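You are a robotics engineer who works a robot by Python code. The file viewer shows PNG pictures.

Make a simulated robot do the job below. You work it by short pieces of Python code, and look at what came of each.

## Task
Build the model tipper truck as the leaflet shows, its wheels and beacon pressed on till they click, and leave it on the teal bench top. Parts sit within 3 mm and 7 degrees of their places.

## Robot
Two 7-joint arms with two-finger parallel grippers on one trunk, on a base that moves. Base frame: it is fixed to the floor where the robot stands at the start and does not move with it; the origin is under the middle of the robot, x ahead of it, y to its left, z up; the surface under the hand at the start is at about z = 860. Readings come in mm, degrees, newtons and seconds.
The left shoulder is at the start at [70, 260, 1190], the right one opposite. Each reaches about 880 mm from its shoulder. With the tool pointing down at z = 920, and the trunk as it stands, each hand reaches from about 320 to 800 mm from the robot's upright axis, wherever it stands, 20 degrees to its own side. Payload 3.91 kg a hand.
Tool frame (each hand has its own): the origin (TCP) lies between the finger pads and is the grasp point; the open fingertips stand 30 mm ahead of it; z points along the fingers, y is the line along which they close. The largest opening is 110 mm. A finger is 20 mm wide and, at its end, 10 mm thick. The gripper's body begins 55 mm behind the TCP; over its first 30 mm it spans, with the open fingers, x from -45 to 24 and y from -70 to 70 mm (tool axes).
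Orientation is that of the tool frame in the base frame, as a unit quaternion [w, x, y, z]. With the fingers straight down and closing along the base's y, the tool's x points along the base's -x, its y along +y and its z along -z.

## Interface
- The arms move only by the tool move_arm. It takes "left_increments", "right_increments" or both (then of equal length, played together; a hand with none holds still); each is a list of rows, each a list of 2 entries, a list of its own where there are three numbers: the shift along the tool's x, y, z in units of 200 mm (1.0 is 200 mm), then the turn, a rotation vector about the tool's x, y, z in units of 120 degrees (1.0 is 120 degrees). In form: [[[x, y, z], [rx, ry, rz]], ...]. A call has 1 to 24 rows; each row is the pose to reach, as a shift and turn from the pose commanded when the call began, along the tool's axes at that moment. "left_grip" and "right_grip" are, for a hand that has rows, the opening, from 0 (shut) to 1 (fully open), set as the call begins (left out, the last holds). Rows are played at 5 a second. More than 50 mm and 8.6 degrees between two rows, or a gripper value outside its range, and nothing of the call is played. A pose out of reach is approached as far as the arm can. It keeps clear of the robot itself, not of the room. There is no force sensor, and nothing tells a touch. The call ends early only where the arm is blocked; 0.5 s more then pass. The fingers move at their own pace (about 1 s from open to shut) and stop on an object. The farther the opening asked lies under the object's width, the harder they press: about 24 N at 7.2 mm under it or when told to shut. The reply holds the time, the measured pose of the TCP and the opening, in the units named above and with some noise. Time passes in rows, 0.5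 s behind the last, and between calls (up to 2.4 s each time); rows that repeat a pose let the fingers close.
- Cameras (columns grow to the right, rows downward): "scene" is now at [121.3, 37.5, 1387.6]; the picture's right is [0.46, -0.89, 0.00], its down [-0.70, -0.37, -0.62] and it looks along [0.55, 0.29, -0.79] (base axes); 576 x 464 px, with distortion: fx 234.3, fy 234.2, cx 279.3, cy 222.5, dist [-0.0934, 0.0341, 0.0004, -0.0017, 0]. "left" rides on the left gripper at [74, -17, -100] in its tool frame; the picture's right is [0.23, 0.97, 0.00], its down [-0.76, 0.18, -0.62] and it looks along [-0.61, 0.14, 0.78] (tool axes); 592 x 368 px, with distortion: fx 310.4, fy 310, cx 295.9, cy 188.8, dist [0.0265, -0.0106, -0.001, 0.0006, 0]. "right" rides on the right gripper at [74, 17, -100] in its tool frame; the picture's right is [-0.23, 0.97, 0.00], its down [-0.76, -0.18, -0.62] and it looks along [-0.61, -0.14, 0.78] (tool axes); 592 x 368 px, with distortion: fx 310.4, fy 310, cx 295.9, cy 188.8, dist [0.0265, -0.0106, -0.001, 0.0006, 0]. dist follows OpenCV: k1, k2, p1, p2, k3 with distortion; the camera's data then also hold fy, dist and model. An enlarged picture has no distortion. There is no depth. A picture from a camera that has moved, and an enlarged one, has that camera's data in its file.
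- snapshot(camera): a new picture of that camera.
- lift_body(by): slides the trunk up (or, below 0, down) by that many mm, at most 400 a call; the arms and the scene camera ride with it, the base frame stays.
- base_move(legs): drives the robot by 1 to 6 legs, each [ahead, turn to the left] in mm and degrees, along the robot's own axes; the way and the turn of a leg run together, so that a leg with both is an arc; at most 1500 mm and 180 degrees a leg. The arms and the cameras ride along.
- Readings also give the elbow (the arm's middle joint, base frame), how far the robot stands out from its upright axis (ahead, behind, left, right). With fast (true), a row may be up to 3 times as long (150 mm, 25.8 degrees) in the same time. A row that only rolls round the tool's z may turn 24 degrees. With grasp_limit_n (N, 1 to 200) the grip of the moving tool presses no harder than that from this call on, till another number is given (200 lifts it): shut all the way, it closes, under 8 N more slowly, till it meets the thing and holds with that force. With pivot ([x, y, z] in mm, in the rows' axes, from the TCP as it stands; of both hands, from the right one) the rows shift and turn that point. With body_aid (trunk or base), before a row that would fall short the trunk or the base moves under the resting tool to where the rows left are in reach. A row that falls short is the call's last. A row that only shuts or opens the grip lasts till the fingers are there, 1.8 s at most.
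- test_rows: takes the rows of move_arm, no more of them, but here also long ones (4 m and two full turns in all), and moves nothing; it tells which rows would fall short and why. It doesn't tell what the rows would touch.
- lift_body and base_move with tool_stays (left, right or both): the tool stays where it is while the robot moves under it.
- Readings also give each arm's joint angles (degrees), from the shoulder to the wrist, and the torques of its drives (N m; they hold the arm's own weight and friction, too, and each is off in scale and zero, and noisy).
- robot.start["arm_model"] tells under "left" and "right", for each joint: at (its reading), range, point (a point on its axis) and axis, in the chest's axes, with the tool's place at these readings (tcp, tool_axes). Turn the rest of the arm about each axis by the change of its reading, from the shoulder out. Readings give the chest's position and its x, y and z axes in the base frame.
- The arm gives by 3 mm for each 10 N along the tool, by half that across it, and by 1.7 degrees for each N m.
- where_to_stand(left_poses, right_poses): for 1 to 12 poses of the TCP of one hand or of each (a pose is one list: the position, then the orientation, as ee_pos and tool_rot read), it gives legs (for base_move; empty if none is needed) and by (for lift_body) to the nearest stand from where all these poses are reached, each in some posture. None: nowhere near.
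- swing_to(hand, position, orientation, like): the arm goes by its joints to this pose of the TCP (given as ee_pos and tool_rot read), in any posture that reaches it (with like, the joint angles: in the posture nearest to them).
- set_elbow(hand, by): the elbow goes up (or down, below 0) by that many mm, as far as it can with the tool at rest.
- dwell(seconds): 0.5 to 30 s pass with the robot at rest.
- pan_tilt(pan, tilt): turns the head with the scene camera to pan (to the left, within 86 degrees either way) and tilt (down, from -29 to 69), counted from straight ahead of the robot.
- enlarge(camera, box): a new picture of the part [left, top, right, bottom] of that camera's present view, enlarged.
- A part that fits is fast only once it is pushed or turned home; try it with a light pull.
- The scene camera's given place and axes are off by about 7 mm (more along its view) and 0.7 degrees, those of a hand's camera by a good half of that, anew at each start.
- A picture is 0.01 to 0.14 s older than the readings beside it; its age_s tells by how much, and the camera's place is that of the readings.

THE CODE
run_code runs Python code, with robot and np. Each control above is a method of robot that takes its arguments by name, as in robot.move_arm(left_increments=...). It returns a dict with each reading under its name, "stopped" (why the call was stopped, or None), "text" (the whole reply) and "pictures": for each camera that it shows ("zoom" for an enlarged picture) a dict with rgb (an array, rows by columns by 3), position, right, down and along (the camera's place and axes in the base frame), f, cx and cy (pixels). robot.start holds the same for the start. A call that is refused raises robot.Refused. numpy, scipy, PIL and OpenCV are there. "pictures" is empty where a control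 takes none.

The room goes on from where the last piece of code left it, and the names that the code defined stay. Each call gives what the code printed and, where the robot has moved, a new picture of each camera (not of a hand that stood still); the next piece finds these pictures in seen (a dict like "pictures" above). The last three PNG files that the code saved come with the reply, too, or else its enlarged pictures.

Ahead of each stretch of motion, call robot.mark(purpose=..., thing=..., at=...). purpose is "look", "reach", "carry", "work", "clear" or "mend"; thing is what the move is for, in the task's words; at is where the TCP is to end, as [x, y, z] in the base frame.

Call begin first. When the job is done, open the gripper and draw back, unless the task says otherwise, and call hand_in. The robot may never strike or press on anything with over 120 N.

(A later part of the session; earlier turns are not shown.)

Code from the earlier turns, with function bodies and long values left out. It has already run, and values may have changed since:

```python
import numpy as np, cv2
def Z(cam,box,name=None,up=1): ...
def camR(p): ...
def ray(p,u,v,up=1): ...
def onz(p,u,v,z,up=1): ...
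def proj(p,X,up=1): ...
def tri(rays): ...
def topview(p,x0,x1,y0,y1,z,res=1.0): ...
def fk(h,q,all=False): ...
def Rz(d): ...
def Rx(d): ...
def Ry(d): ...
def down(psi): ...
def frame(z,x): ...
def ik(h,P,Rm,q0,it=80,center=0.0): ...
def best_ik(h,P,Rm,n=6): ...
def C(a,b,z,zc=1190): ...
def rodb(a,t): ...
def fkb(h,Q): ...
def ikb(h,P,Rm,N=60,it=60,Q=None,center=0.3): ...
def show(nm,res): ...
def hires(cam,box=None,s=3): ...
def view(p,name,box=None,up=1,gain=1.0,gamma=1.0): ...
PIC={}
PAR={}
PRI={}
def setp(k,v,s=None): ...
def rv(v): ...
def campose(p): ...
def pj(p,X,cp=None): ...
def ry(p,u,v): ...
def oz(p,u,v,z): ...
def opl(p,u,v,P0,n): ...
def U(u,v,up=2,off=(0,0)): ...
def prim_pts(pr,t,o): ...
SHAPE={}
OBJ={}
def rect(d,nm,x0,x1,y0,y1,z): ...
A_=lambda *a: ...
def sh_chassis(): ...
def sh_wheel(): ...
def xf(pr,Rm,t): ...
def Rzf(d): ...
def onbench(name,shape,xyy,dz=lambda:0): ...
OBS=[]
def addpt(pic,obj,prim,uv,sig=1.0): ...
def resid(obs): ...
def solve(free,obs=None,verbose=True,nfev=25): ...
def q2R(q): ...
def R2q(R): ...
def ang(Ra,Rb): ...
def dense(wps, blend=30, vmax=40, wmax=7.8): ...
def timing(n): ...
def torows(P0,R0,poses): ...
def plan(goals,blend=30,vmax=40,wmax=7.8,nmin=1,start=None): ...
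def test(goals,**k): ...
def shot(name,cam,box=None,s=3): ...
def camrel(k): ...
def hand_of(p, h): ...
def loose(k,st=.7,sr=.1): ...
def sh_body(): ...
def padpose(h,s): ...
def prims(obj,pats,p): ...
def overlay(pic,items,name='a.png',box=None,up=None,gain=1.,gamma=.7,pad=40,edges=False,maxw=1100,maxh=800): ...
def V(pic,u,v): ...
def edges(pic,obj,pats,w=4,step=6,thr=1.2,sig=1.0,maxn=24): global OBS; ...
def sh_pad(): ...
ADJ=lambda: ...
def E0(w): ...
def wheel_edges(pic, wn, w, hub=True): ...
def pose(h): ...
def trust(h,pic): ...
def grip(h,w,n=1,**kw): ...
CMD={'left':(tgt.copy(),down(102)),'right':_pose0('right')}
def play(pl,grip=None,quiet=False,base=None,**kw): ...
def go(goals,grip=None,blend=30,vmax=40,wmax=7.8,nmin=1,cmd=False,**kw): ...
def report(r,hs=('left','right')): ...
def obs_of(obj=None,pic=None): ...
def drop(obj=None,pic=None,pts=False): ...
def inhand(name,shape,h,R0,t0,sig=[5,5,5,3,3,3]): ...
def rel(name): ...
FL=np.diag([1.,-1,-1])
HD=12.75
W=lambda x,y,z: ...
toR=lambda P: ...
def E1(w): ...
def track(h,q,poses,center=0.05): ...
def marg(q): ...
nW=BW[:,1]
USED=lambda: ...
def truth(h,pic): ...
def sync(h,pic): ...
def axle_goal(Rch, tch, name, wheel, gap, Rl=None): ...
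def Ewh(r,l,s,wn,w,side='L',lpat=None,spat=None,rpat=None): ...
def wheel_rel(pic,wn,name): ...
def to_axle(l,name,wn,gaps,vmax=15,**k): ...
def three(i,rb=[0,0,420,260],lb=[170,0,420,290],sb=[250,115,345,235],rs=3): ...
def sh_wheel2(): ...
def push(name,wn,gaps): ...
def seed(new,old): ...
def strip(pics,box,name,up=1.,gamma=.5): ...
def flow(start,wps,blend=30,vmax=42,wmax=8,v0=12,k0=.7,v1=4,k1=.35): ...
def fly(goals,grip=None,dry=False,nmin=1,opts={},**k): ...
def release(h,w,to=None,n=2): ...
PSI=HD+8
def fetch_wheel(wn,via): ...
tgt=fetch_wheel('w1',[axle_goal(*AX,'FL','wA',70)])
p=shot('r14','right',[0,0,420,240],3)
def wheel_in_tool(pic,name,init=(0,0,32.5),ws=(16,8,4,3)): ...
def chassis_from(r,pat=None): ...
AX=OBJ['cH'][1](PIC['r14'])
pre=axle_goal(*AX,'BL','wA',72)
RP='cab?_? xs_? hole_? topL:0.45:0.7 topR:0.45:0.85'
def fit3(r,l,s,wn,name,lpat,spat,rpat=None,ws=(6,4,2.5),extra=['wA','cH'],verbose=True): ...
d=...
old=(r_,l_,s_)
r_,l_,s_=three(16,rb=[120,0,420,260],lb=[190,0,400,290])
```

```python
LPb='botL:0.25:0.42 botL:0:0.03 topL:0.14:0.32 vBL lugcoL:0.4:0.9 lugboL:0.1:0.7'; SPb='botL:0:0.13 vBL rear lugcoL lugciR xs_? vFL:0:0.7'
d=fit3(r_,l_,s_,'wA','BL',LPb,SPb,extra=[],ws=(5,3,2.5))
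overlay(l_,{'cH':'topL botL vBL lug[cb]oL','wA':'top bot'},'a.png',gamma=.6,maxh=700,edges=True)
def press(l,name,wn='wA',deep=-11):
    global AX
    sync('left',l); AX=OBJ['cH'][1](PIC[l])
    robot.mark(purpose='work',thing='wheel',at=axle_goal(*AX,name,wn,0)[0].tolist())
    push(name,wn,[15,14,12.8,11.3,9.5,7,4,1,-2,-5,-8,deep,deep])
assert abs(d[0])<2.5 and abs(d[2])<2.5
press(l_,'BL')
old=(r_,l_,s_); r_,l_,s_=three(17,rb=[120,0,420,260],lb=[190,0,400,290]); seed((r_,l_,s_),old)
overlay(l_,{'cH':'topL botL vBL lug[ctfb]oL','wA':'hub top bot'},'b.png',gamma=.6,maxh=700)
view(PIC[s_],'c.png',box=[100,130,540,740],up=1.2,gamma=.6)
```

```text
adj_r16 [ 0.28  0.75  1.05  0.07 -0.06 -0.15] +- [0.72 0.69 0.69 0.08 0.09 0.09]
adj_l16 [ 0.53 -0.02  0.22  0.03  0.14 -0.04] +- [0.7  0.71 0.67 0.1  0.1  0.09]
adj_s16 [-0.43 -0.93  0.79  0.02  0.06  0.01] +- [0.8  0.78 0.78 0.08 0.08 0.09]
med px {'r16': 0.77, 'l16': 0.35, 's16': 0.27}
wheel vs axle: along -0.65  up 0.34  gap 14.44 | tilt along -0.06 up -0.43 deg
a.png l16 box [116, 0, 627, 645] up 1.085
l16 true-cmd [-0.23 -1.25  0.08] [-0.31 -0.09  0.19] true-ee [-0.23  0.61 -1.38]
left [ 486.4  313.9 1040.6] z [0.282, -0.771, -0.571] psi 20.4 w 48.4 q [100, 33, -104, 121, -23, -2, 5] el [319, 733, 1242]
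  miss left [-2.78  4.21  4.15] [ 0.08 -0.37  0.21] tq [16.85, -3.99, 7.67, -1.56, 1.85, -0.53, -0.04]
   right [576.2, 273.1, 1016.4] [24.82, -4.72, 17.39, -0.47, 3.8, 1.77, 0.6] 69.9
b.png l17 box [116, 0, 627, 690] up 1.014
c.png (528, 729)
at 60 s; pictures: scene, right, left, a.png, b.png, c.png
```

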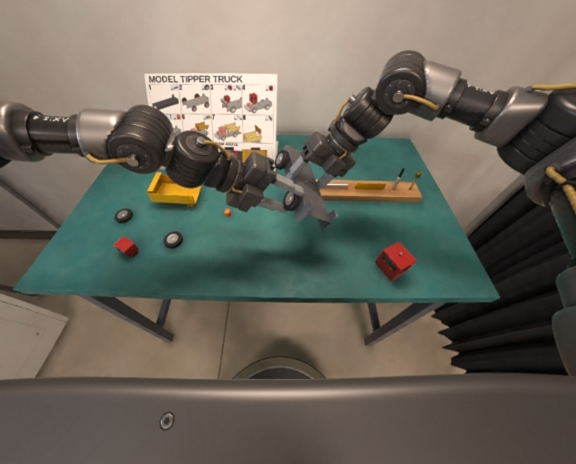

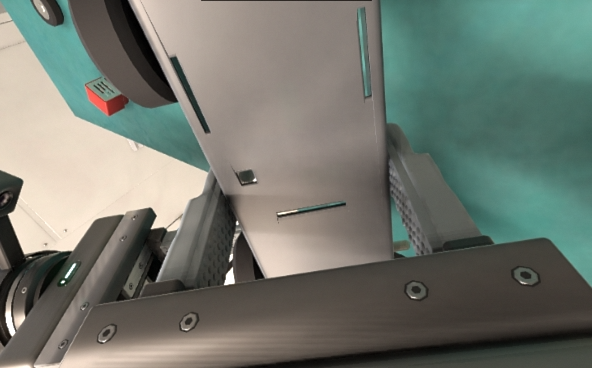

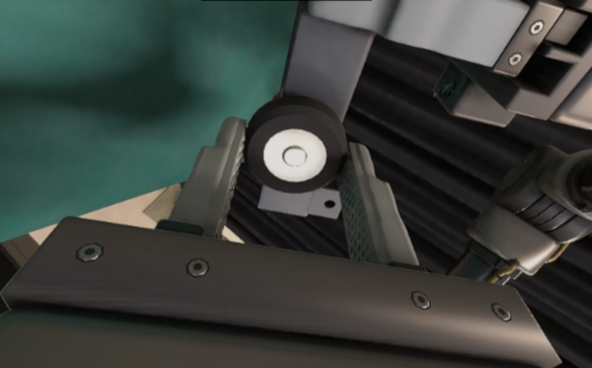

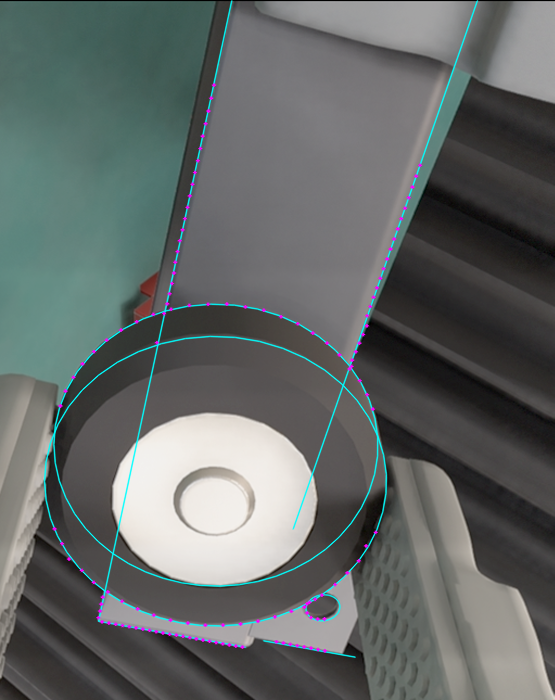

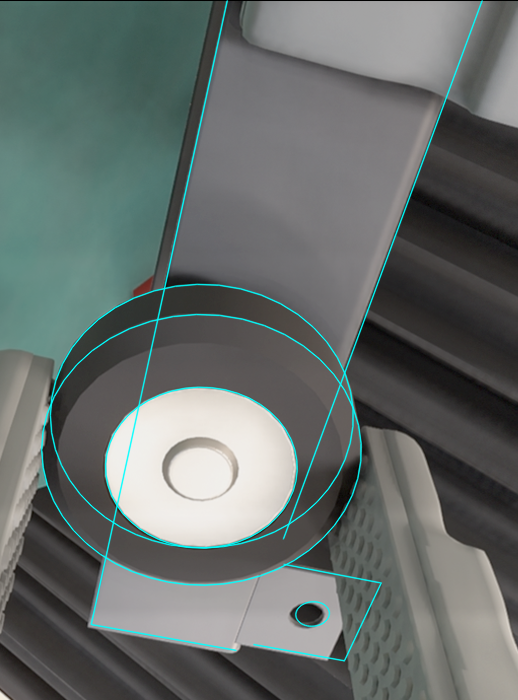

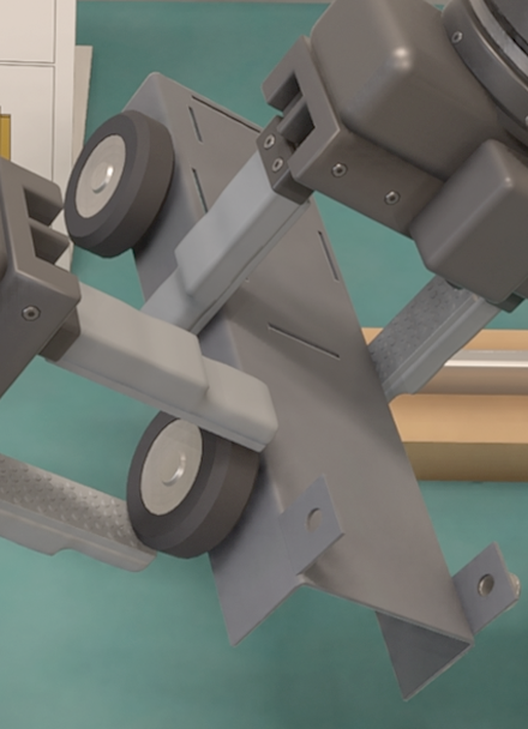

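```python
LPb='botL:0.27:0.4 botL:0:0.08 topL:0.16:0.3 vBL lugcoL lugboL:0.1:0.7'
drop('cH');drop('wA'); d=fit3(r_,l_,s_,'wA','BL',LPb,SPb,ws=(5,3,2.5),verbose=False)
push('BL','wA',[-6,-1,3,5])
old=(r_,l_,s_); r_,l_,s_=three(18,rb=[120,0,420,260],lb=[190,0,400,290]); seed((r_,l_,s_),old)
drop('cH');drop('wA'); d=fit3(r_,l_,s_,'wA','BL',LPb,SPb,ws=(7,4,2.5),verbose=False)
strip(['l17','l18'],[120,220,560,700],'a.png',1.2,gamma=.7)
```

```text
wheel vs axle: along 0.60  up -0.05  gap 0.15 | tilt along 0.39 up 0.20 deg
left [ 485.1  320.  1046.1] z [0.264, -0.771, -0.579] psi 19.5 w 48.3 q [101, 34, -104, 121, -24, 0, 6] el [319, 734, 1242]
  miss left [ 0.39 -2.33  0.3 ] [ 0.51  0.14 -0.38] tq [20.56, 1.13, 8.72, -0.49, 1.54, -0.16, -0.01]
   right [573.6, 278.5, 1021.6] [22.54, 1.34, 11.92, -2.26, 0.09, -0.14, 0.0] 69.8
wheel vs axle: along 0.52  up -0.04  gap 0.10 | tilt along 0.43 up 0.19 deg
at 61 s; pictures: scene, right, left, a.png
```

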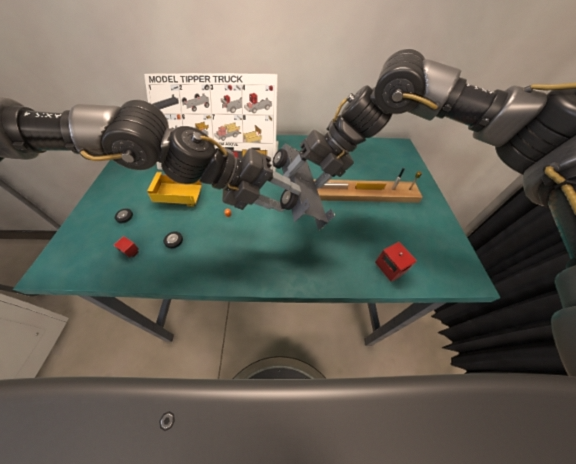

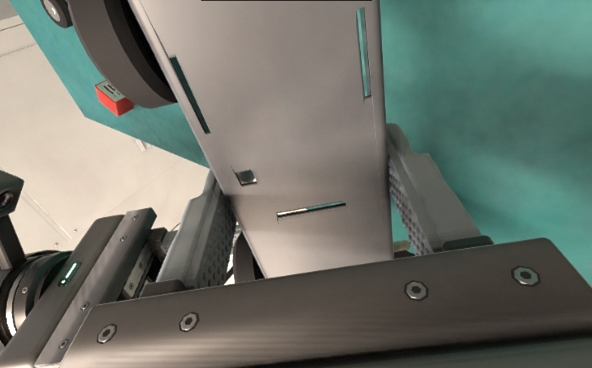

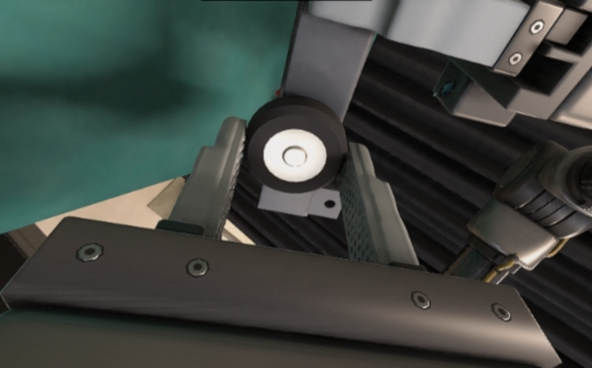

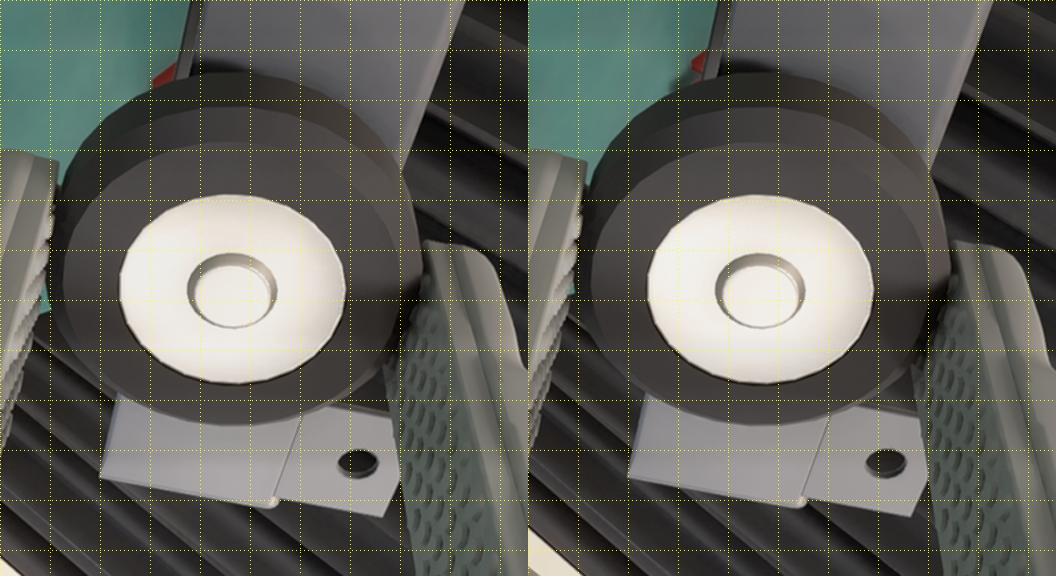

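```python
def fly(goals,grip=None,dry=False,nmin=1,opts={},delay={},**k):
    fs={h:flow(CMD[h],w,**{**k,**opts.get(h,{})}) for h,w in goals.items()}; n=max(nmin,int(np.ceil(max(v[1]+delay.get(h,0) for h,v in fs.items()))))
    pl={h:[f(max(0,(i+1-delay.get(h,0))/(n-delay.get(h,0)))) for i in range(n)] for h,(f,_) in fs.items()}
    idx=np.unique(np.linspace(0,n-1,min(24,n)).round().astype(int))
    tx=robot.test_rows(**{h+'_increments':torows(*CMD[h],[ps[i] for i in idx]) for h,ps in pl.items()})['text']; print(n,'rows:',tx)
    if dry: return pl
    if 'every row is in reach' not in tx: raise RuntimeError('not in reach')
    return play(pl,grip,base={h:CMD[h] for h in pl})
robot.mark(purpose='clear',thing='wheel',at=axle_goal(*AX,'BL','wA',60)[0].tolist())
release('left',76,axle_goal(*AX,'BL','wA',0),3)
tgt=A_(*PAR['w2'],PAR['zb'][0]+31.8); robot.mark(purpose='reach',thing='wheel',at=tgt.tolist())
Pr,Rr=CMD['right']
fly({'left':[axle_goal(*AX,'BL','wA',80),(tgt+[0,0,70],down(PSI)),(tgt,down(PSI))],'right':[(Pr,Rr@Rz(90)),(Pr,Rr@Rz(180))]},grip={'left':82},v1=4,k1=.25,delay={'right':5},opts={'right':dict(wmax=15,v1=12,k1=.6,blend=0)})
p=shot('l19','left',[170,70,430,240],3); loose('l19',1.1,.12); wheel_in_tool('l19','wt')
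overlay('l19',{'wt':'hub top bot','left+':'tip','left-':'tip'},'a.png',maxh=350)
p=shot('r19','right',[120,0,420,260],3); loose('r19',1.1,.12); chassis_from('r19')
```

```text
left [ 485.7  319.2 1044.1] z [0.262, -0.777, -0.573] psi 19.3 w 75.5 q [101, 34, -104, 121, -24, 0, 5] el [317, 736, 1243]
  miss left [-0.44  0.63  1.11] [ 0.03  0.12 -0.58] tq [19.06, -0.29, 8.86, -0.34, 1.86, -0.15, -0.01]
19 rows: every row is in reach
left [425.9 601.9 892.5] z [0.0, 0.0, -1.0] psi 20.4 w 81.5 q [107, 38, -124, 114, -63, 2, -10] el [287, 760, 1264]
right [ 574.3  276.9 1022.3] z [-0.198, 0.536, -0.821] psi -159.1 w 69.8 q [90, 26, -78, 92, -71, 18, 153] el [529, -82, 1198]
  miss left [-0.75  1.75  1.65] [ 0.    0.   -0.36] tq [18.98, -2.06, 6.41, -0.77, 0.14, -0.05, -0.06]
  miss right [0.8  0.34 2.3 ] [-0.   -0.43  0.14] tq [23.24, -0.2, 12.64, -1.16, 1.09, 0.22, 0.18]
wt [-0.37  0.01 33.29 -0.    0.17 -0.  ]
a.png l19 box [76, 57, 660, 430] up 0.938
cH [-1.27  0.42 -0.4  -0.56 -0.3  -0.29]
at 66 s; pictures: scene, right, left, a.png
```

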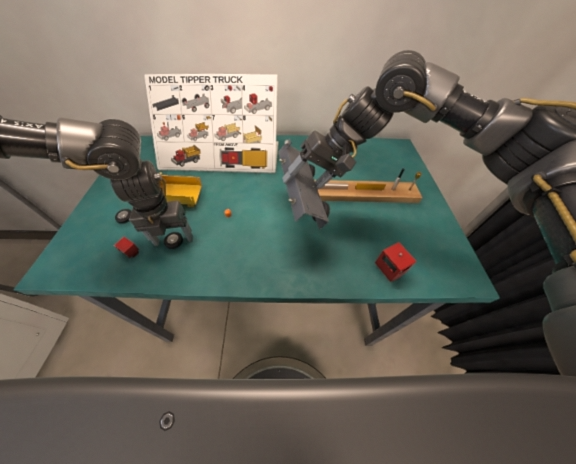

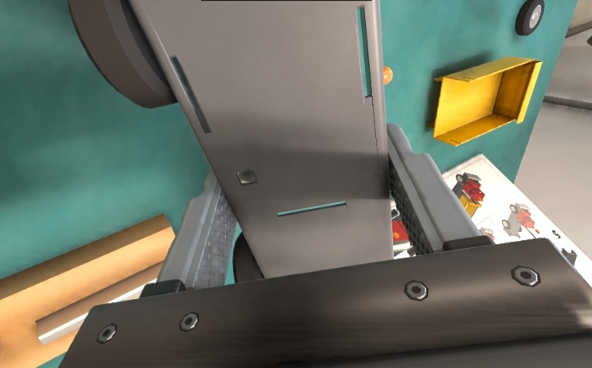

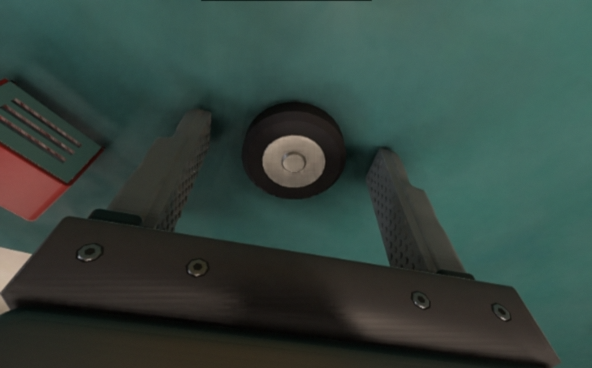

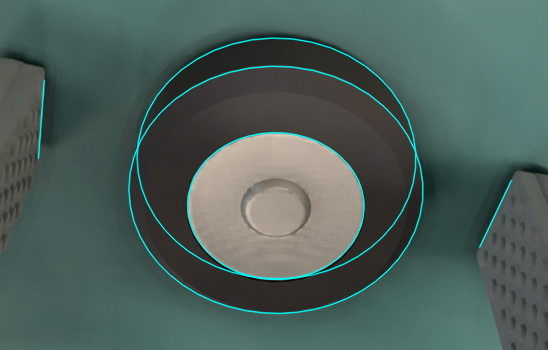

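```python
shot('l19b','left',[0,65,120,230],5)['adj']='adj_l19'; shot('r19b','right',[420,45,560,160],6)['adj']='adj_r19'
shot('s19','scene',[110,165,215,265],6); loose('s19',1.1,.12)
def carry_wheel(name,rpic,i,tgt):
    global AX
    grip('left',0)
    PAR['wA'][:]=[PAR['wt'][0],0,PAR['wt'][2],0,0,0]
    AX=OBJ['cH'][1](PIC[rpic]); pre=axle_goal(*AX,name,'wA',74)
    robot.mark(purpose='carry',thing='wheel',at=axle_goal(*AX,name,'wA',0)[0].tolist())
    fly({'left':[(tgt+[0,0,70],down(PSI)),(pre[0]+nW*25,pre[1]),pre]},v1=12,k1=.5)
    r_,l_,s_=three(i,rb=[120,0,420,260],lb=[190,0,400,290],sb=[250,115,345,235]); seed((r_,),(rpic,))
    wheel_in_tool(l_,'wA')
    overlay(l_,{'cH':'ax?R* wa?R topR botR v?R lug[ctfb]oR','wA':'hub top bot'},'b.png',gamma=.6,maxh=800)
    overlay(s_,{'cH':'xs_? ax?R* wa?R front botR v?R bum_? bon?_? cab?_?','wA':'top bot'},'c.png',gamma=.6,maxh=700)
    return r_,l_,s_
r_,l_,s_=carry_wheel('BR','r19',20,tgt)
```

```text
left [425.9 601.9 892.1] z [-0.001, 0.008, -1.0] psi 20.6 w 48.8 q [107, 38, -125, 114, -63, 2, -10] el [290, 758, 1265]
11 rows: every row is in reach
left [ 588.3  421.1 1091. ] z [0.292, -0.758, -0.583] psi 20.6 w 48.8 q [101, 37, -98, 97, -33, 23, -7] el [303, 750, 1249]
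  miss left [-1.17 -0.1   1.88] [ 0.41  0.15 -0.24] tq [22.28, -0.65, 9.34, -0.78, 1.68, 0.07, -0.05]
wA [-0.98 -0.02 32.87 -0.14  0.12 -0.  ]
b.png l20 box [112, 0, 609, 801] up 0.999
c.png s20 box [0, 95, 518, 700] up 1.157
at 70 s; pictures: scene, left, b.png, c.png
```

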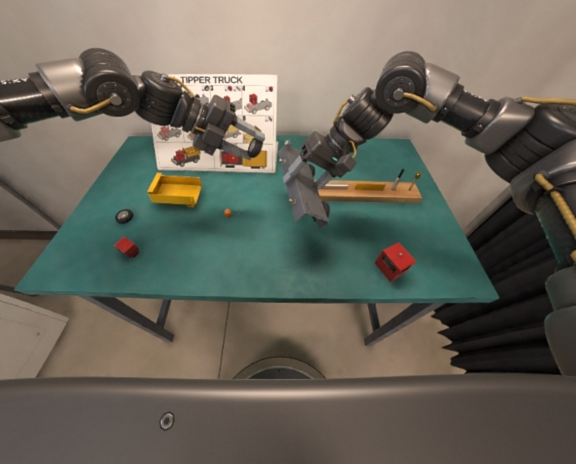

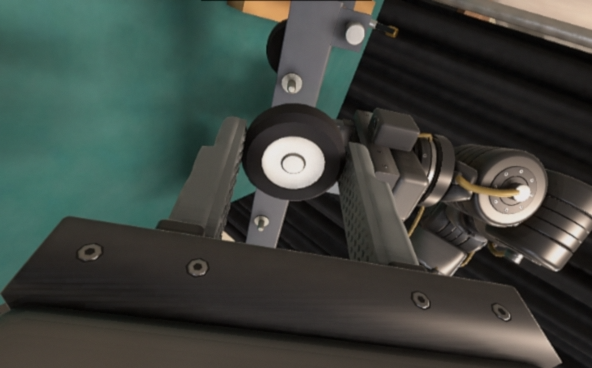

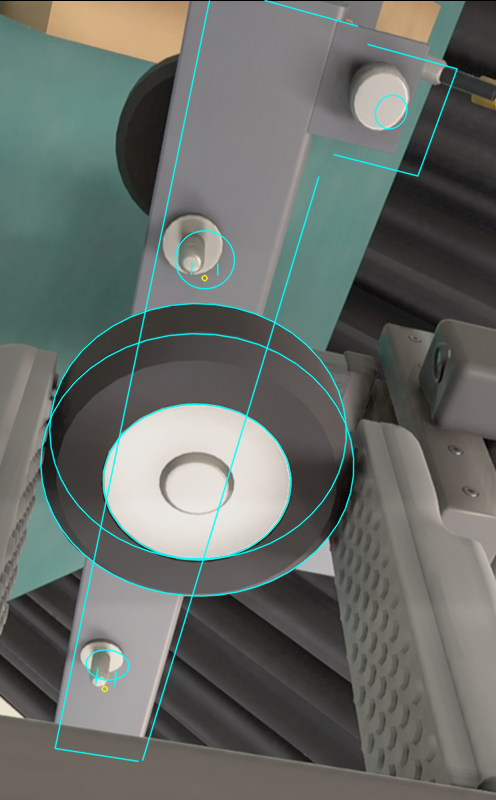

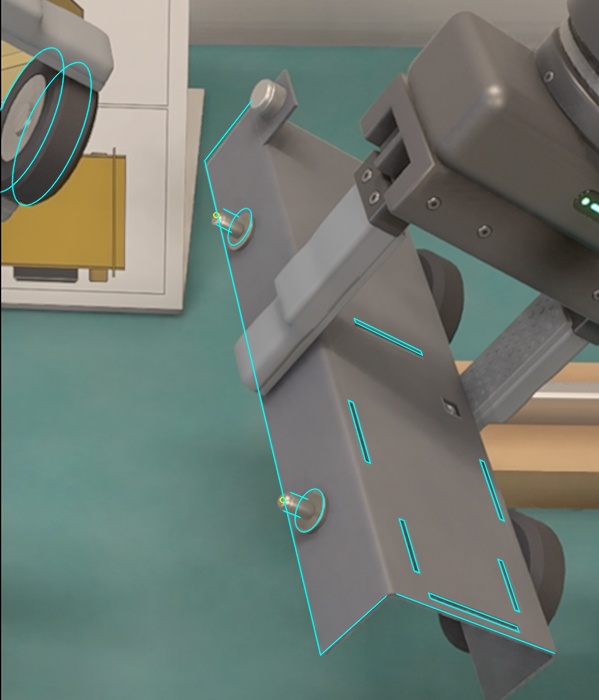

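```python
def reset_inhand():
    PRI['wA']=(np.r_[PAR['wA'][:3],0,0,0],A_(1,.3,1,.3,.3,.01)); drop('wA'); drop('cH'); PRI['cH']=(PAR['cH'].copy(),A_(1,.5,1,1,1,1.5))
reset_inhand()
addpt(l_,'cH','axBR',V(l_,191,262),2); addpt(l_,'cH','axFR',V(l_,100,679),2); addpt(s_,'cH','axFR',V(s_,283,502),1);addpt(s_,'cH','axBR',V(s_,216,218),1)
wheel_edges(s_,'wA',3,hub=False)
solve(['adj_'+x for x in (r_,l_,s_)],obs_of(pic=' '.join((r_,l_,s_))),False); drop('cH')
SPr='waFR waBR ax?R[+-] botR:0.55:1 botR:0:0.35 vFR front xs_? cab?_? bon?_? bum_?'
d=fit3(r_,l_,s_,'wA','BR','wa?R ax?R[+-] botR:0.02:0.3 botR:0.72:0.95 topR:0.02:0.22',SPr,ws=(4,3,2.5))
overlay(l_,{'cH':'ax?R* wa?R topR botR','wA':'top bot'},'a.png',gamma=.6,maxh=700,edges=True)
assert abs(d[0])<7 and abs(d[2])<6
to_axle(l_,'BR','wA',[45,15],vmax=12)
old=(r_,l_,s_); r_,l_,s_=three(21,rb=[120,0,480,280],lb=[190,0,400,290]); seed((r_,l_,s_),old)
overlay(l_,{'cH':'topR botR vBR lug[tfb]oR','wA':'hub top bot'},'b.png',gamma=.6,maxh=800)
overlay(s_,{'cH':'xs_? ax?R* wa?R front botR v?R','wA':'top bot'},'c.png',gamma=.6,maxh=700)
```

```text
adj_r20 [-0.2   0.58  1.7   0.16 -0.23  0.04] +- [0.69 0.69 0.7  0.08 0.09 0.09]
adj_l20 [0.69 1.47 0.43 0.08 0.07 0.11] +- [0.75 0.71 0.69 0.09 0.09 0.09]
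adj_s20 [ 0.05  0.18 -0.09  0.06 -0.07  0.18] +- [0.8  0.77 0.74 0.08 0.08 0.08]
wA [-0.98 -0.03 32.88 -0.15  0.19 -0.  ] +- [0.11 0.05 0.16 0.25 0.22 0.01]
cH [-1.35  0.4  -0.3  -0.39 -0.17 -0.22] +- [0.04 0.03 0.06 0.11 0.06 0.04]
med px {'r20': 0.56, 'l20': 0.27, 's20': 0.2}
wheel vs axle: along 3.44  up 2.99  gap 78.01 | tilt along 0.22 up 0.20 deg
a.png l20 box [112, 0, 505, 795] up 0.881
l20 true-cmd [-1.28  0.69  1.89] [ 0.45 -0.05 -0.21] true-ee [-0.11  0.79  0.  ]
left [ 610.   375.1 1050.3] z [0.295, -0.76, -0.58] psi 20.9 w 48.8 q [96, 30, -98, 93, -30, 19, -8] el [333, 721, 1224]
  miss left [ 0.5  -1.82 -1.76] [ 0.   -0.06  0.17] tq [23.11, -0.38, 9.37, -0.47, 1.92, 0.03, -0.02]
b.png l21 box [102, 20, 627, 865] up 0.947
c.png s21 box [78, 146, 519, 700] up 1.264
at 72 s; pictures: scene, left, a.png, b.png, c.png
```

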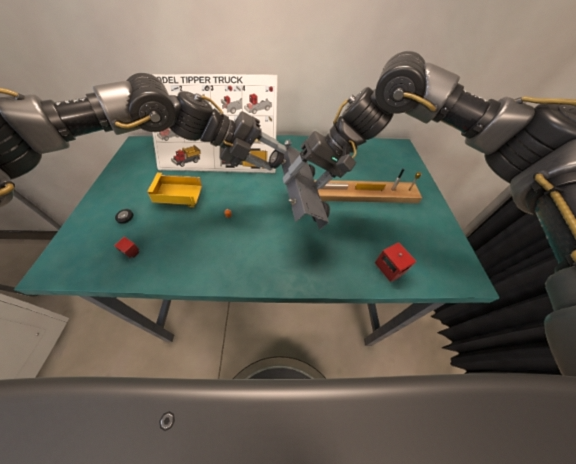

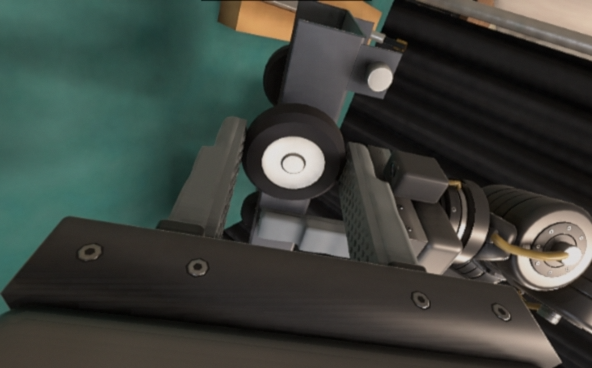

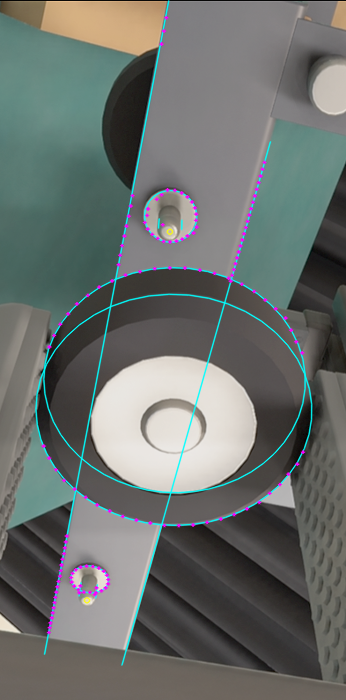

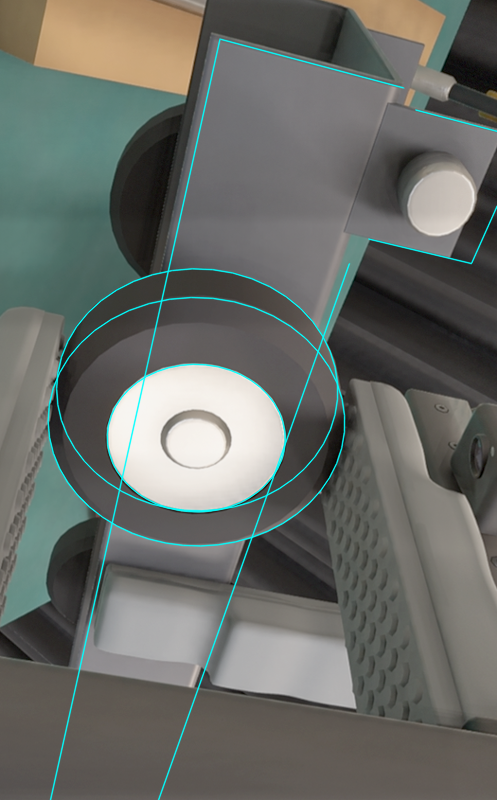

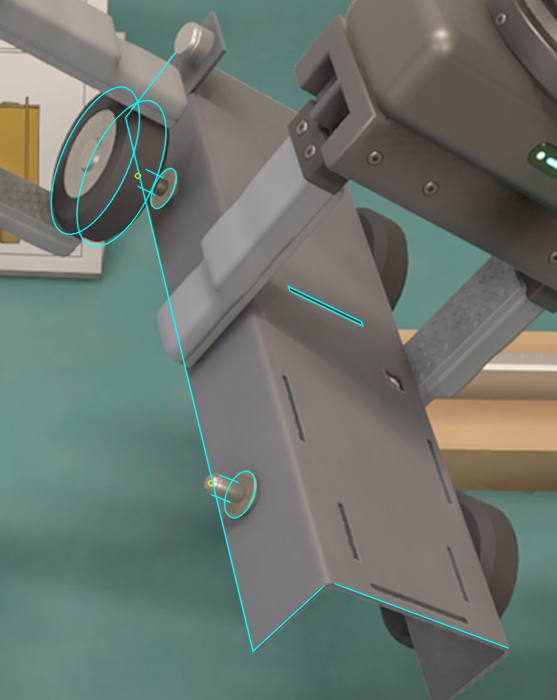

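```python
LPr='botR:0.01:0.15 botR:0.42:0.47 topR:0.0:0.04 topR:0.32:0.37 vBR lugfoR lugtoR lugboR:0.3:1'; SPr='waFR axFR[+-] botR:0.55:1 vFR front xs_? cab?_? bon?_? bum_?'
d=fit3(r_,l_,s_,'wA','BR',LPr,SPr,extra=[],ws=(5,3,2.5))
overlay(l_,{'cH':'topR:0:0.4 botR:0:0.5 vBR lug[tfb]oR','wA':'top bot'},'a.png',gamma=.6,maxh=900,edges=True)
overlay(s_,{'cH':'axBR* waBR','wA':'top bot'},'b.png',gamma=.6,maxh=600,edges=True)
```

```text
adj_r21 [ 0.2   0.46  1.95  0.07 -0.11 -0.13] +- [0.67 0.67 0.69 0.07 0.09 0.09]
adj_l21 [ 1.7   1.46  1.06 -0.1   0.07 -0.15] +- [0.73 0.7  0.7  0.11 0.1  0.09]
adj_s21 [-0.51  0.62  0.33  0.11 -0.05  0.13] +- [0.79 0.78 0.76 0.08 0.08 0.08]
med px {'r21': 0.55, 'l21': 0.42, 's21': 0.2}
wheel vs axle: along 0.82  up -0.95  gap 12.21 | tilt along -0.12 up 0.01 deg
a.png l21 box [112, 14, 627, 681] up 1.349
b.png s21 box [80, 173, 256, 379] up 2.913
at 72 s; pictures: a.png, b.png
```

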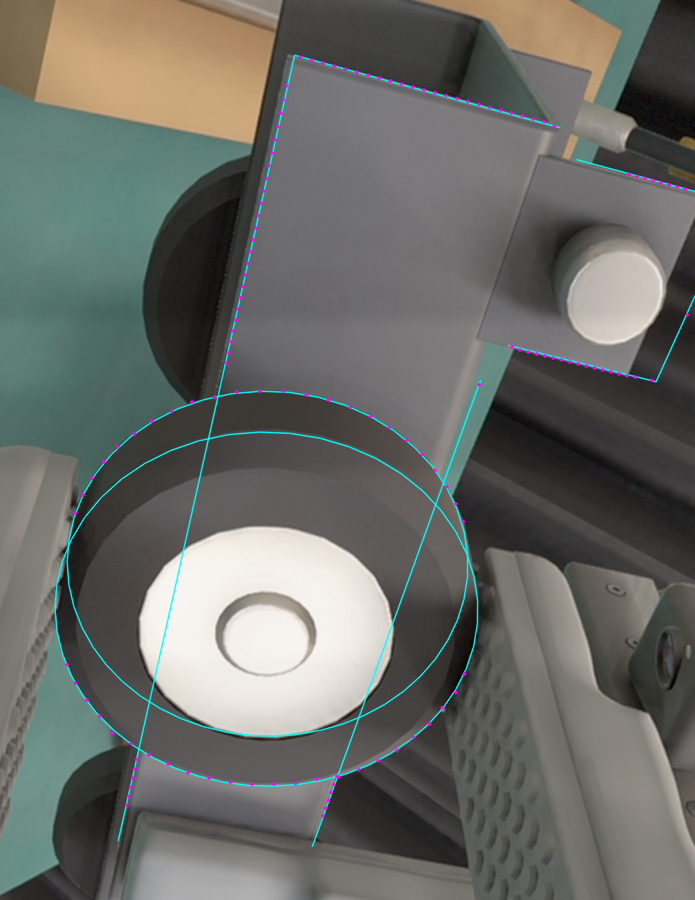

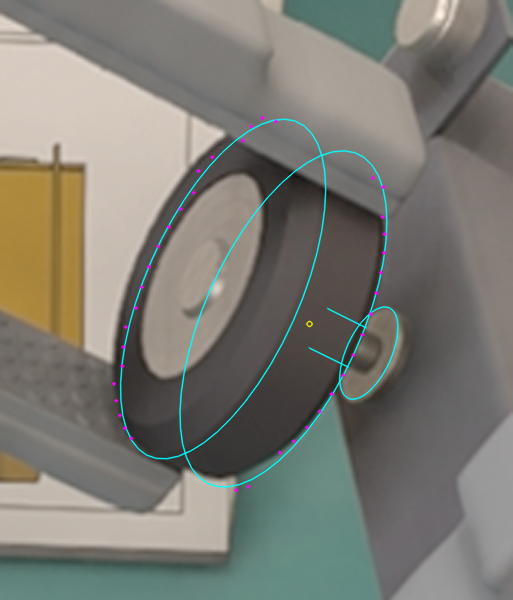

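```python
_shc=sh_chassis
def sh_chassis2():
    d=_shc(); L,Wd,H=PAR['ch_dim']; lx,lz,lr,lw,lh,ly=PAR['ch_lug']
    for s,n in [(1,'L'),(-1,'R')]:
        d['ibot'+n]=('s',A_(-L/2,s*(Wd/2-1.5),-H),A_(L/2,s*(Wd/2-1.5),-H))
        for e,m in [(1,'F'),(-1,'B')]:
            d['iv'+m+n]=('s',A_(e*L/2,s*(Wd/2-1.5),-2),A_(e*L/2,s*(Wd/2-1.5),-H))
            d['lugp'+m+n]=('p',A_(lx+e*lw/2,s*ly,lh)); d['lugq'+m+n]=('p',A_(lx+e*lw/2,s*ly,0))
    return d
SHAPE['chassis']=sh_chassis2
addpt(s_,'wA','c',V(s_,201,279),1)
drop('cH',l_); OBS[:]=[o for o in OBS if not(o['pic']==s_ and o['obj']=='wA' and o['n'] is not None)]
addpt(l_,'cH','bBR',V(l_,293,65),2); addpt(l_,'cH','lugqFR',V(l_,479,339),2); addpt(l_,'cH','lugqBR',V(l_,537,161),2)
pics=' '.join((r_,l_,s_)); solve(['adj_'+x for x in (r_,l_,s_)],obs_of(pic=pics),False); wheel_rel(l_,'wA','BR'); drop(pic=pics,pts=True)
LPr='botR:0.01:0.15 ibotR:0.01:0.06 botR:0.42:0.47 topR:0.0:0.04 topR:0.32:0.37 vBR ivBR lugfoR lugboR:0.3:1'
d=fit3(r_,l_,s_,'wA','BR',LPr,SPr,extra=[],ws=(3,2.5,2))
overlay(l_,{'cH':'topR:0:0.4 botR:0:0.5 vBR lug[tfb]oR','wA':'top bot'},'a.png',gamma=.6,maxh=900,edges=True)
overlay(s_,{'cH':'axBR* waBR','wA':'top bot hub'},'b.png',gamma=.6,maxh=600,edges=True)
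```

```text
wheel vs axle: along -0.12  up -1.36  gap 12.91 | tilt along 0.05 up -0.09 deg
adj_r21 [-0.55  0.32  2.01  0.12 -0.18  0.04] +- [0.67 0.67 0.69 0.07 0.09 0.09]
adj_l21 [1.27 1.47 0.01 0.03 0.11 0.07] +- [0.74 0.7  0.71 0.11 0.1  0.09]
adj_s21 [ 0.03  0.48 -0.21  0.04 -0.07  0.13] +- [0.79 0.78 0.76 0.08 0.08 0.08]
med px {'r21': 0.5, 'l21': 0.38, 's21': 0.25}
wheel vs axle: along -0.26  up -1.20  gap 13.90 | tilt along 0.22 up -0.18 deg
a.png l21 box [112, 20, 627, 680] up 1.364
b.png s21 box [78, 171, 257, 377] up 2.913
at 72 s; pictures: a.png, b.png
```

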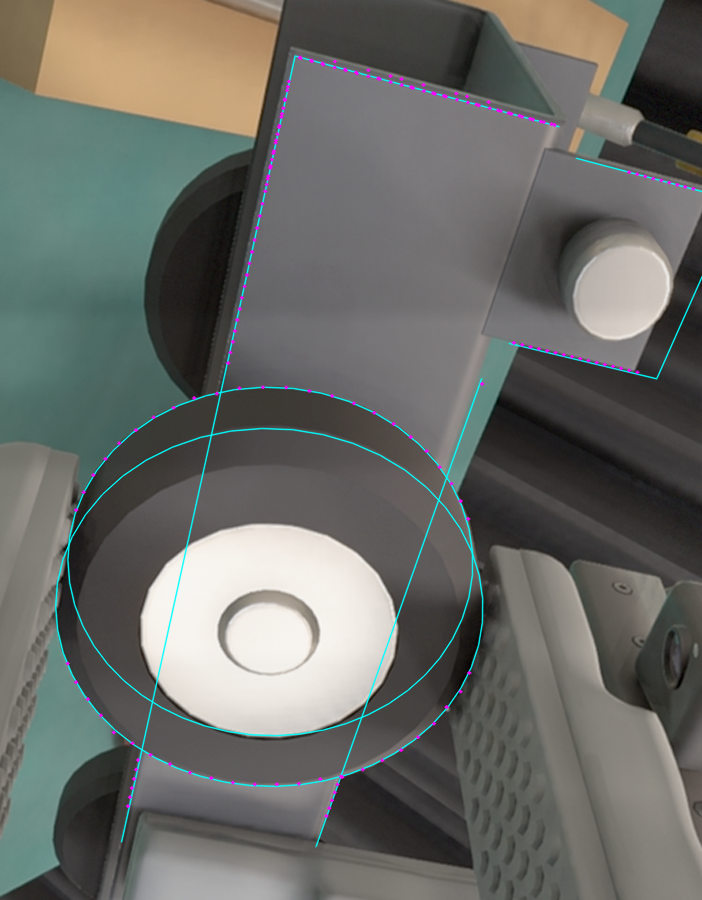

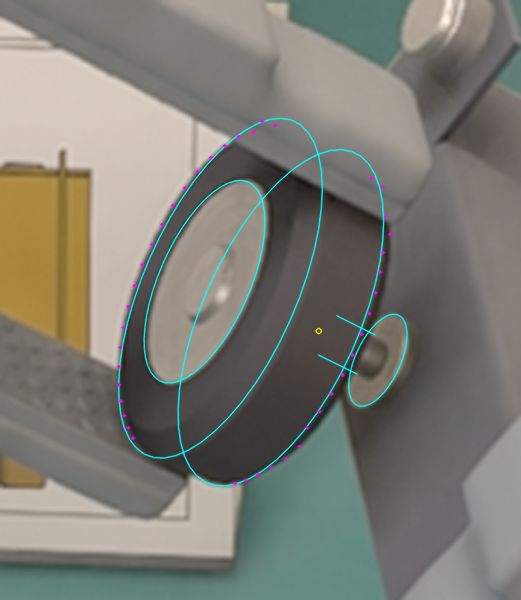

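```python
overlay(l_,{'cH':'topR botR vBR lug[tfb]oR lugq?R'},'a.png',gamma=.8,box=[240,30,620,400],gain=1.6,maxh=900)
overlay('l20',{'cH':'topR botR waBR'},'b.png',gamma=.8,box=[230,100,480,330],gain=1.6,maxh=600)
```

```text
a.png l21 box [240, 30, 620, 400] up 2.432
b.png l20 box [230, 100, 480, 330] up 2.609
at 72 s; pictures: a.png, b.png
```

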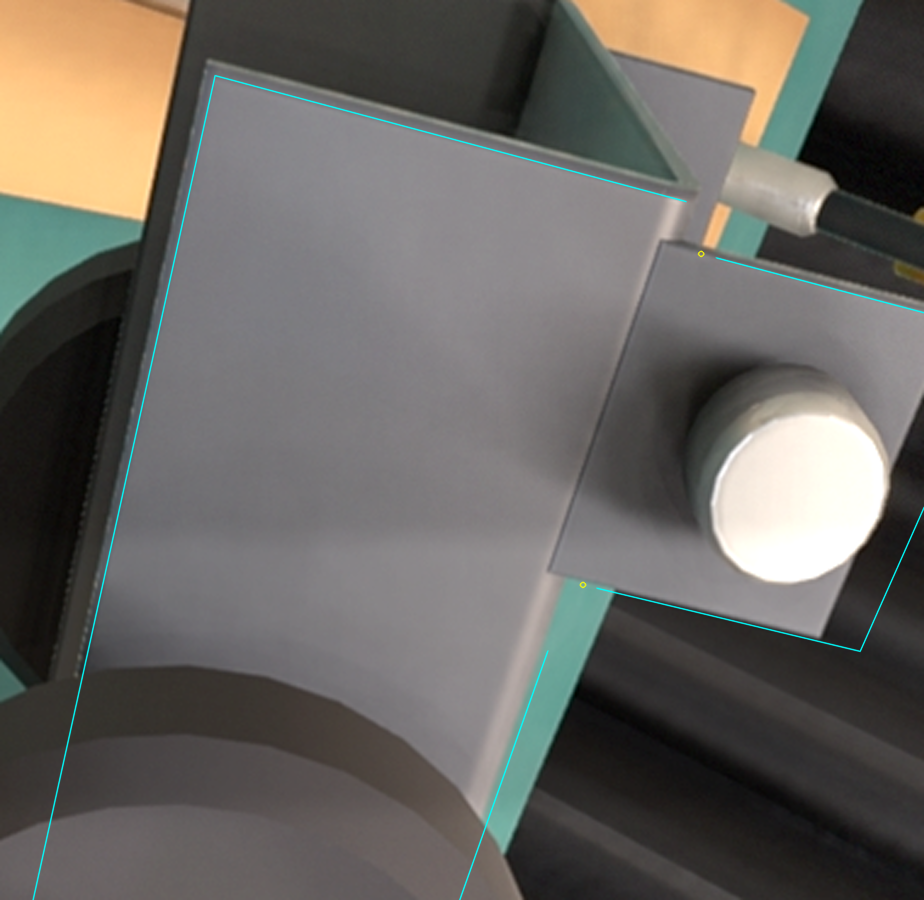

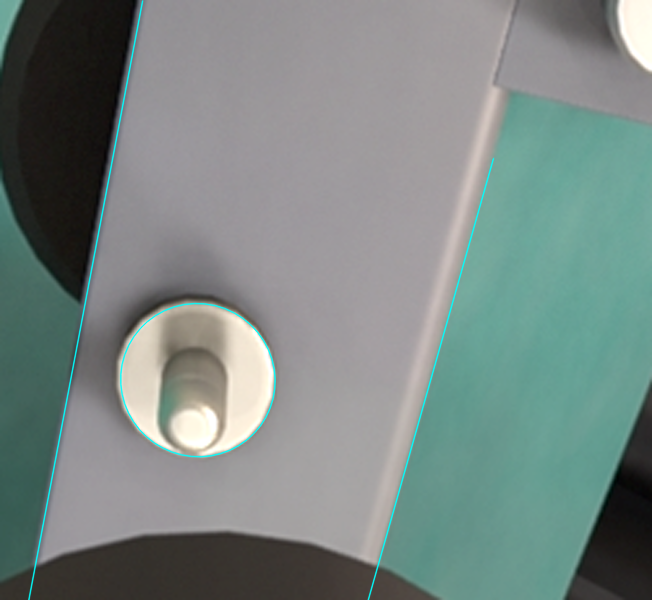

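```python
pics=' '.join((r_,l_,s_)); fr=['adj_'+x for x in (r_,l_,s_)]
OBS[:]=[o for o in OBS if not(o['pic']==l_ and o['prim'].startswith('ibot'))]
edges(l_,'cH','topR:0.0:0.04',8,step=2,sig=.5); solve(fr,obs_of(pic=pics),False); d=wheel_rel(l_,'wA','BR')
global_first=True
def press(l,name,wn='wA',deep=-11,g0=15):
    global AX
    sync('left',l); AX=OBJ['cH'][1](PIC[l])
    robot.mark(purpose='work',thing='wheel',at=axle_goal(*AX,name,wn,0)[0].tolist())
    push(name,wn,[g for g in [15,14,12.8] if g<=g0]+[11.8,10.7,9,6.5,4,1,-2,-5,-8,deep,deep])
press(l_,'BR',g0=14)
old=(r_,l_,s_); r_,l_,s_=three(22,rb=[120,0,420,260],lb=[190,0,400,290]); seed((r_,l_,s_),old)
drop('cH');drop('wA'); LPr='botR:0.01:0.12 botR:0.42:0.47 topR:0.0:0.02 topR:0.32:0.37 vBR ivBR lugfoR lugboR:0.3:1'
d=fit3(r_,l_,s_,'wA','BR',LPr,SPr,ws=(7,4,2.5),verbose=False)
overlay(l_,{'cH':'topR:0:0.4 botR:0:0.5 vBR lug[tfb]oR','wA':'top bot'},'a.png',gamma=.6,maxh=700,edges=True)
overlay(s_,{'cH':'ax?R* wa?R front xs_?','wA':'top bot hub'},'b.png',gamma=.6,maxh=700)
```

```text
wheel vs axle: along -0.41  up -1.01  gap 14.83 | tilt along 0.45 up -0.25 deg
l21 true-cmd [ 0.63  0.19 -2.17] [-0.13 -0.33  0.21] true-ee [ 0.13  2.01 -0.42]
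left [ 617.8  359.6 1038.9] z [0.284, -0.765, -0.578] psi 20.3 w 48.8 q [96, 28, -100, 90, -28, 19, -7] el [348, 705, 1220]
  miss left [0.01 2.84 3.01] [-0.18  0.06 -0.35] tq [19.99, -6.83, 9.09, 1.66, 2.31, 0.01, 0.08]
   right [575.7, 271.7, 1018.5] [25.78, -5.61, 16.97, -0.14, 4.36, 1.4, -0.55] 69.9
wheel vs axle: along -0.06  up 1.53  gap 0.74 | tilt along 1.16 up 0.41 deg
a.png l22 box [111, 31, 627, 726] up 1.007
b.png s22 box [121, 179, 524, 696] up 1.354
at 75 s; pictures: scene, right, left, a.png, b.png
```

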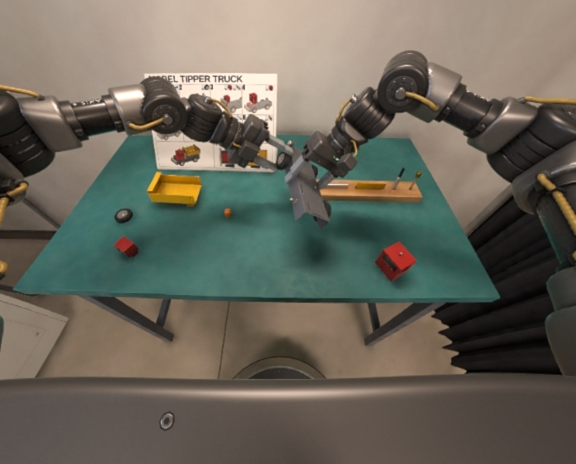

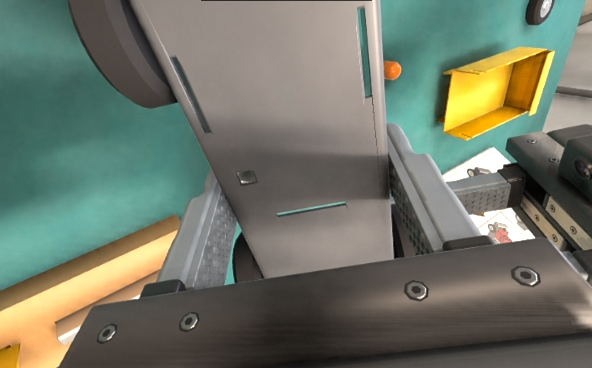

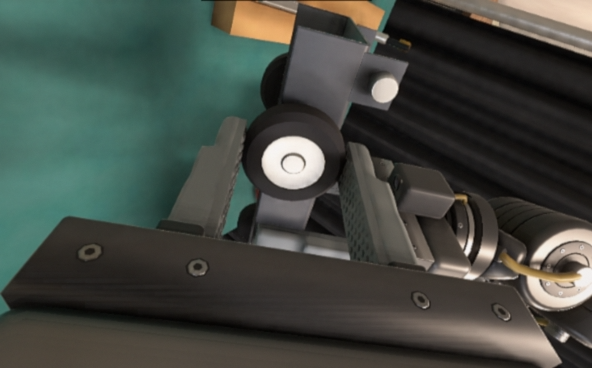

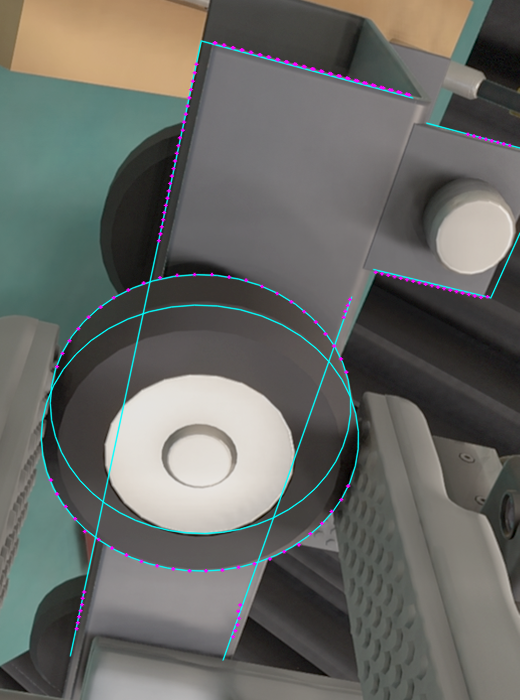

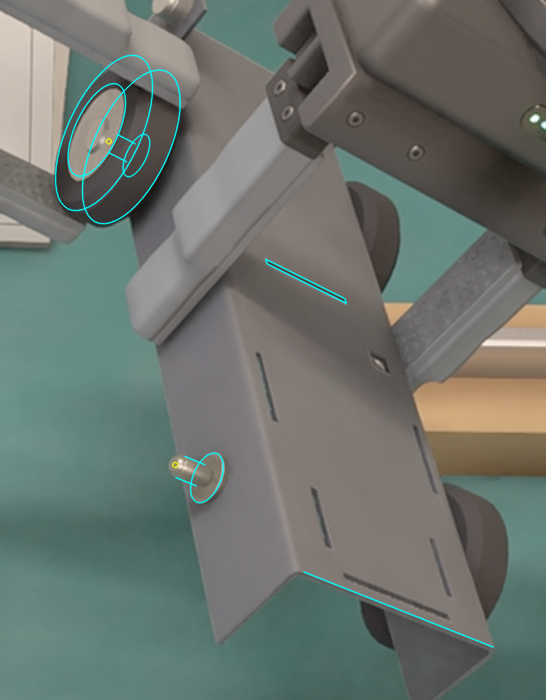

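```python
push('BR','wA',[-6,-1,3,5])
shot('l23','left',[190,0,400,290],3)
strip(['l22','l23'],[120,30,620,620],'a.png',1.1,gamma=.7)
```

```text
left [ 613.5  366.2 1044.8] z [0.288, -0.76, -0.583] psi 20.7 w 48.8 q [97, 29, -100, 92, -29, 19, -7] el [340, 711, 1225]
  miss left [ 0.55 -2.04  0.03] [ 0.14  0.27 -0.08] tq [24.93, 0.01, 10.47, -0.68, 2.08, 0.38, -0.02]
   right [574.2, 276.8, 1020.6] [22.17, 1.03, 12.15, -2.48, 0.4, 0.02, 0.24] 69.8
at 76 s; pictures: scene, right, left, a.png
```

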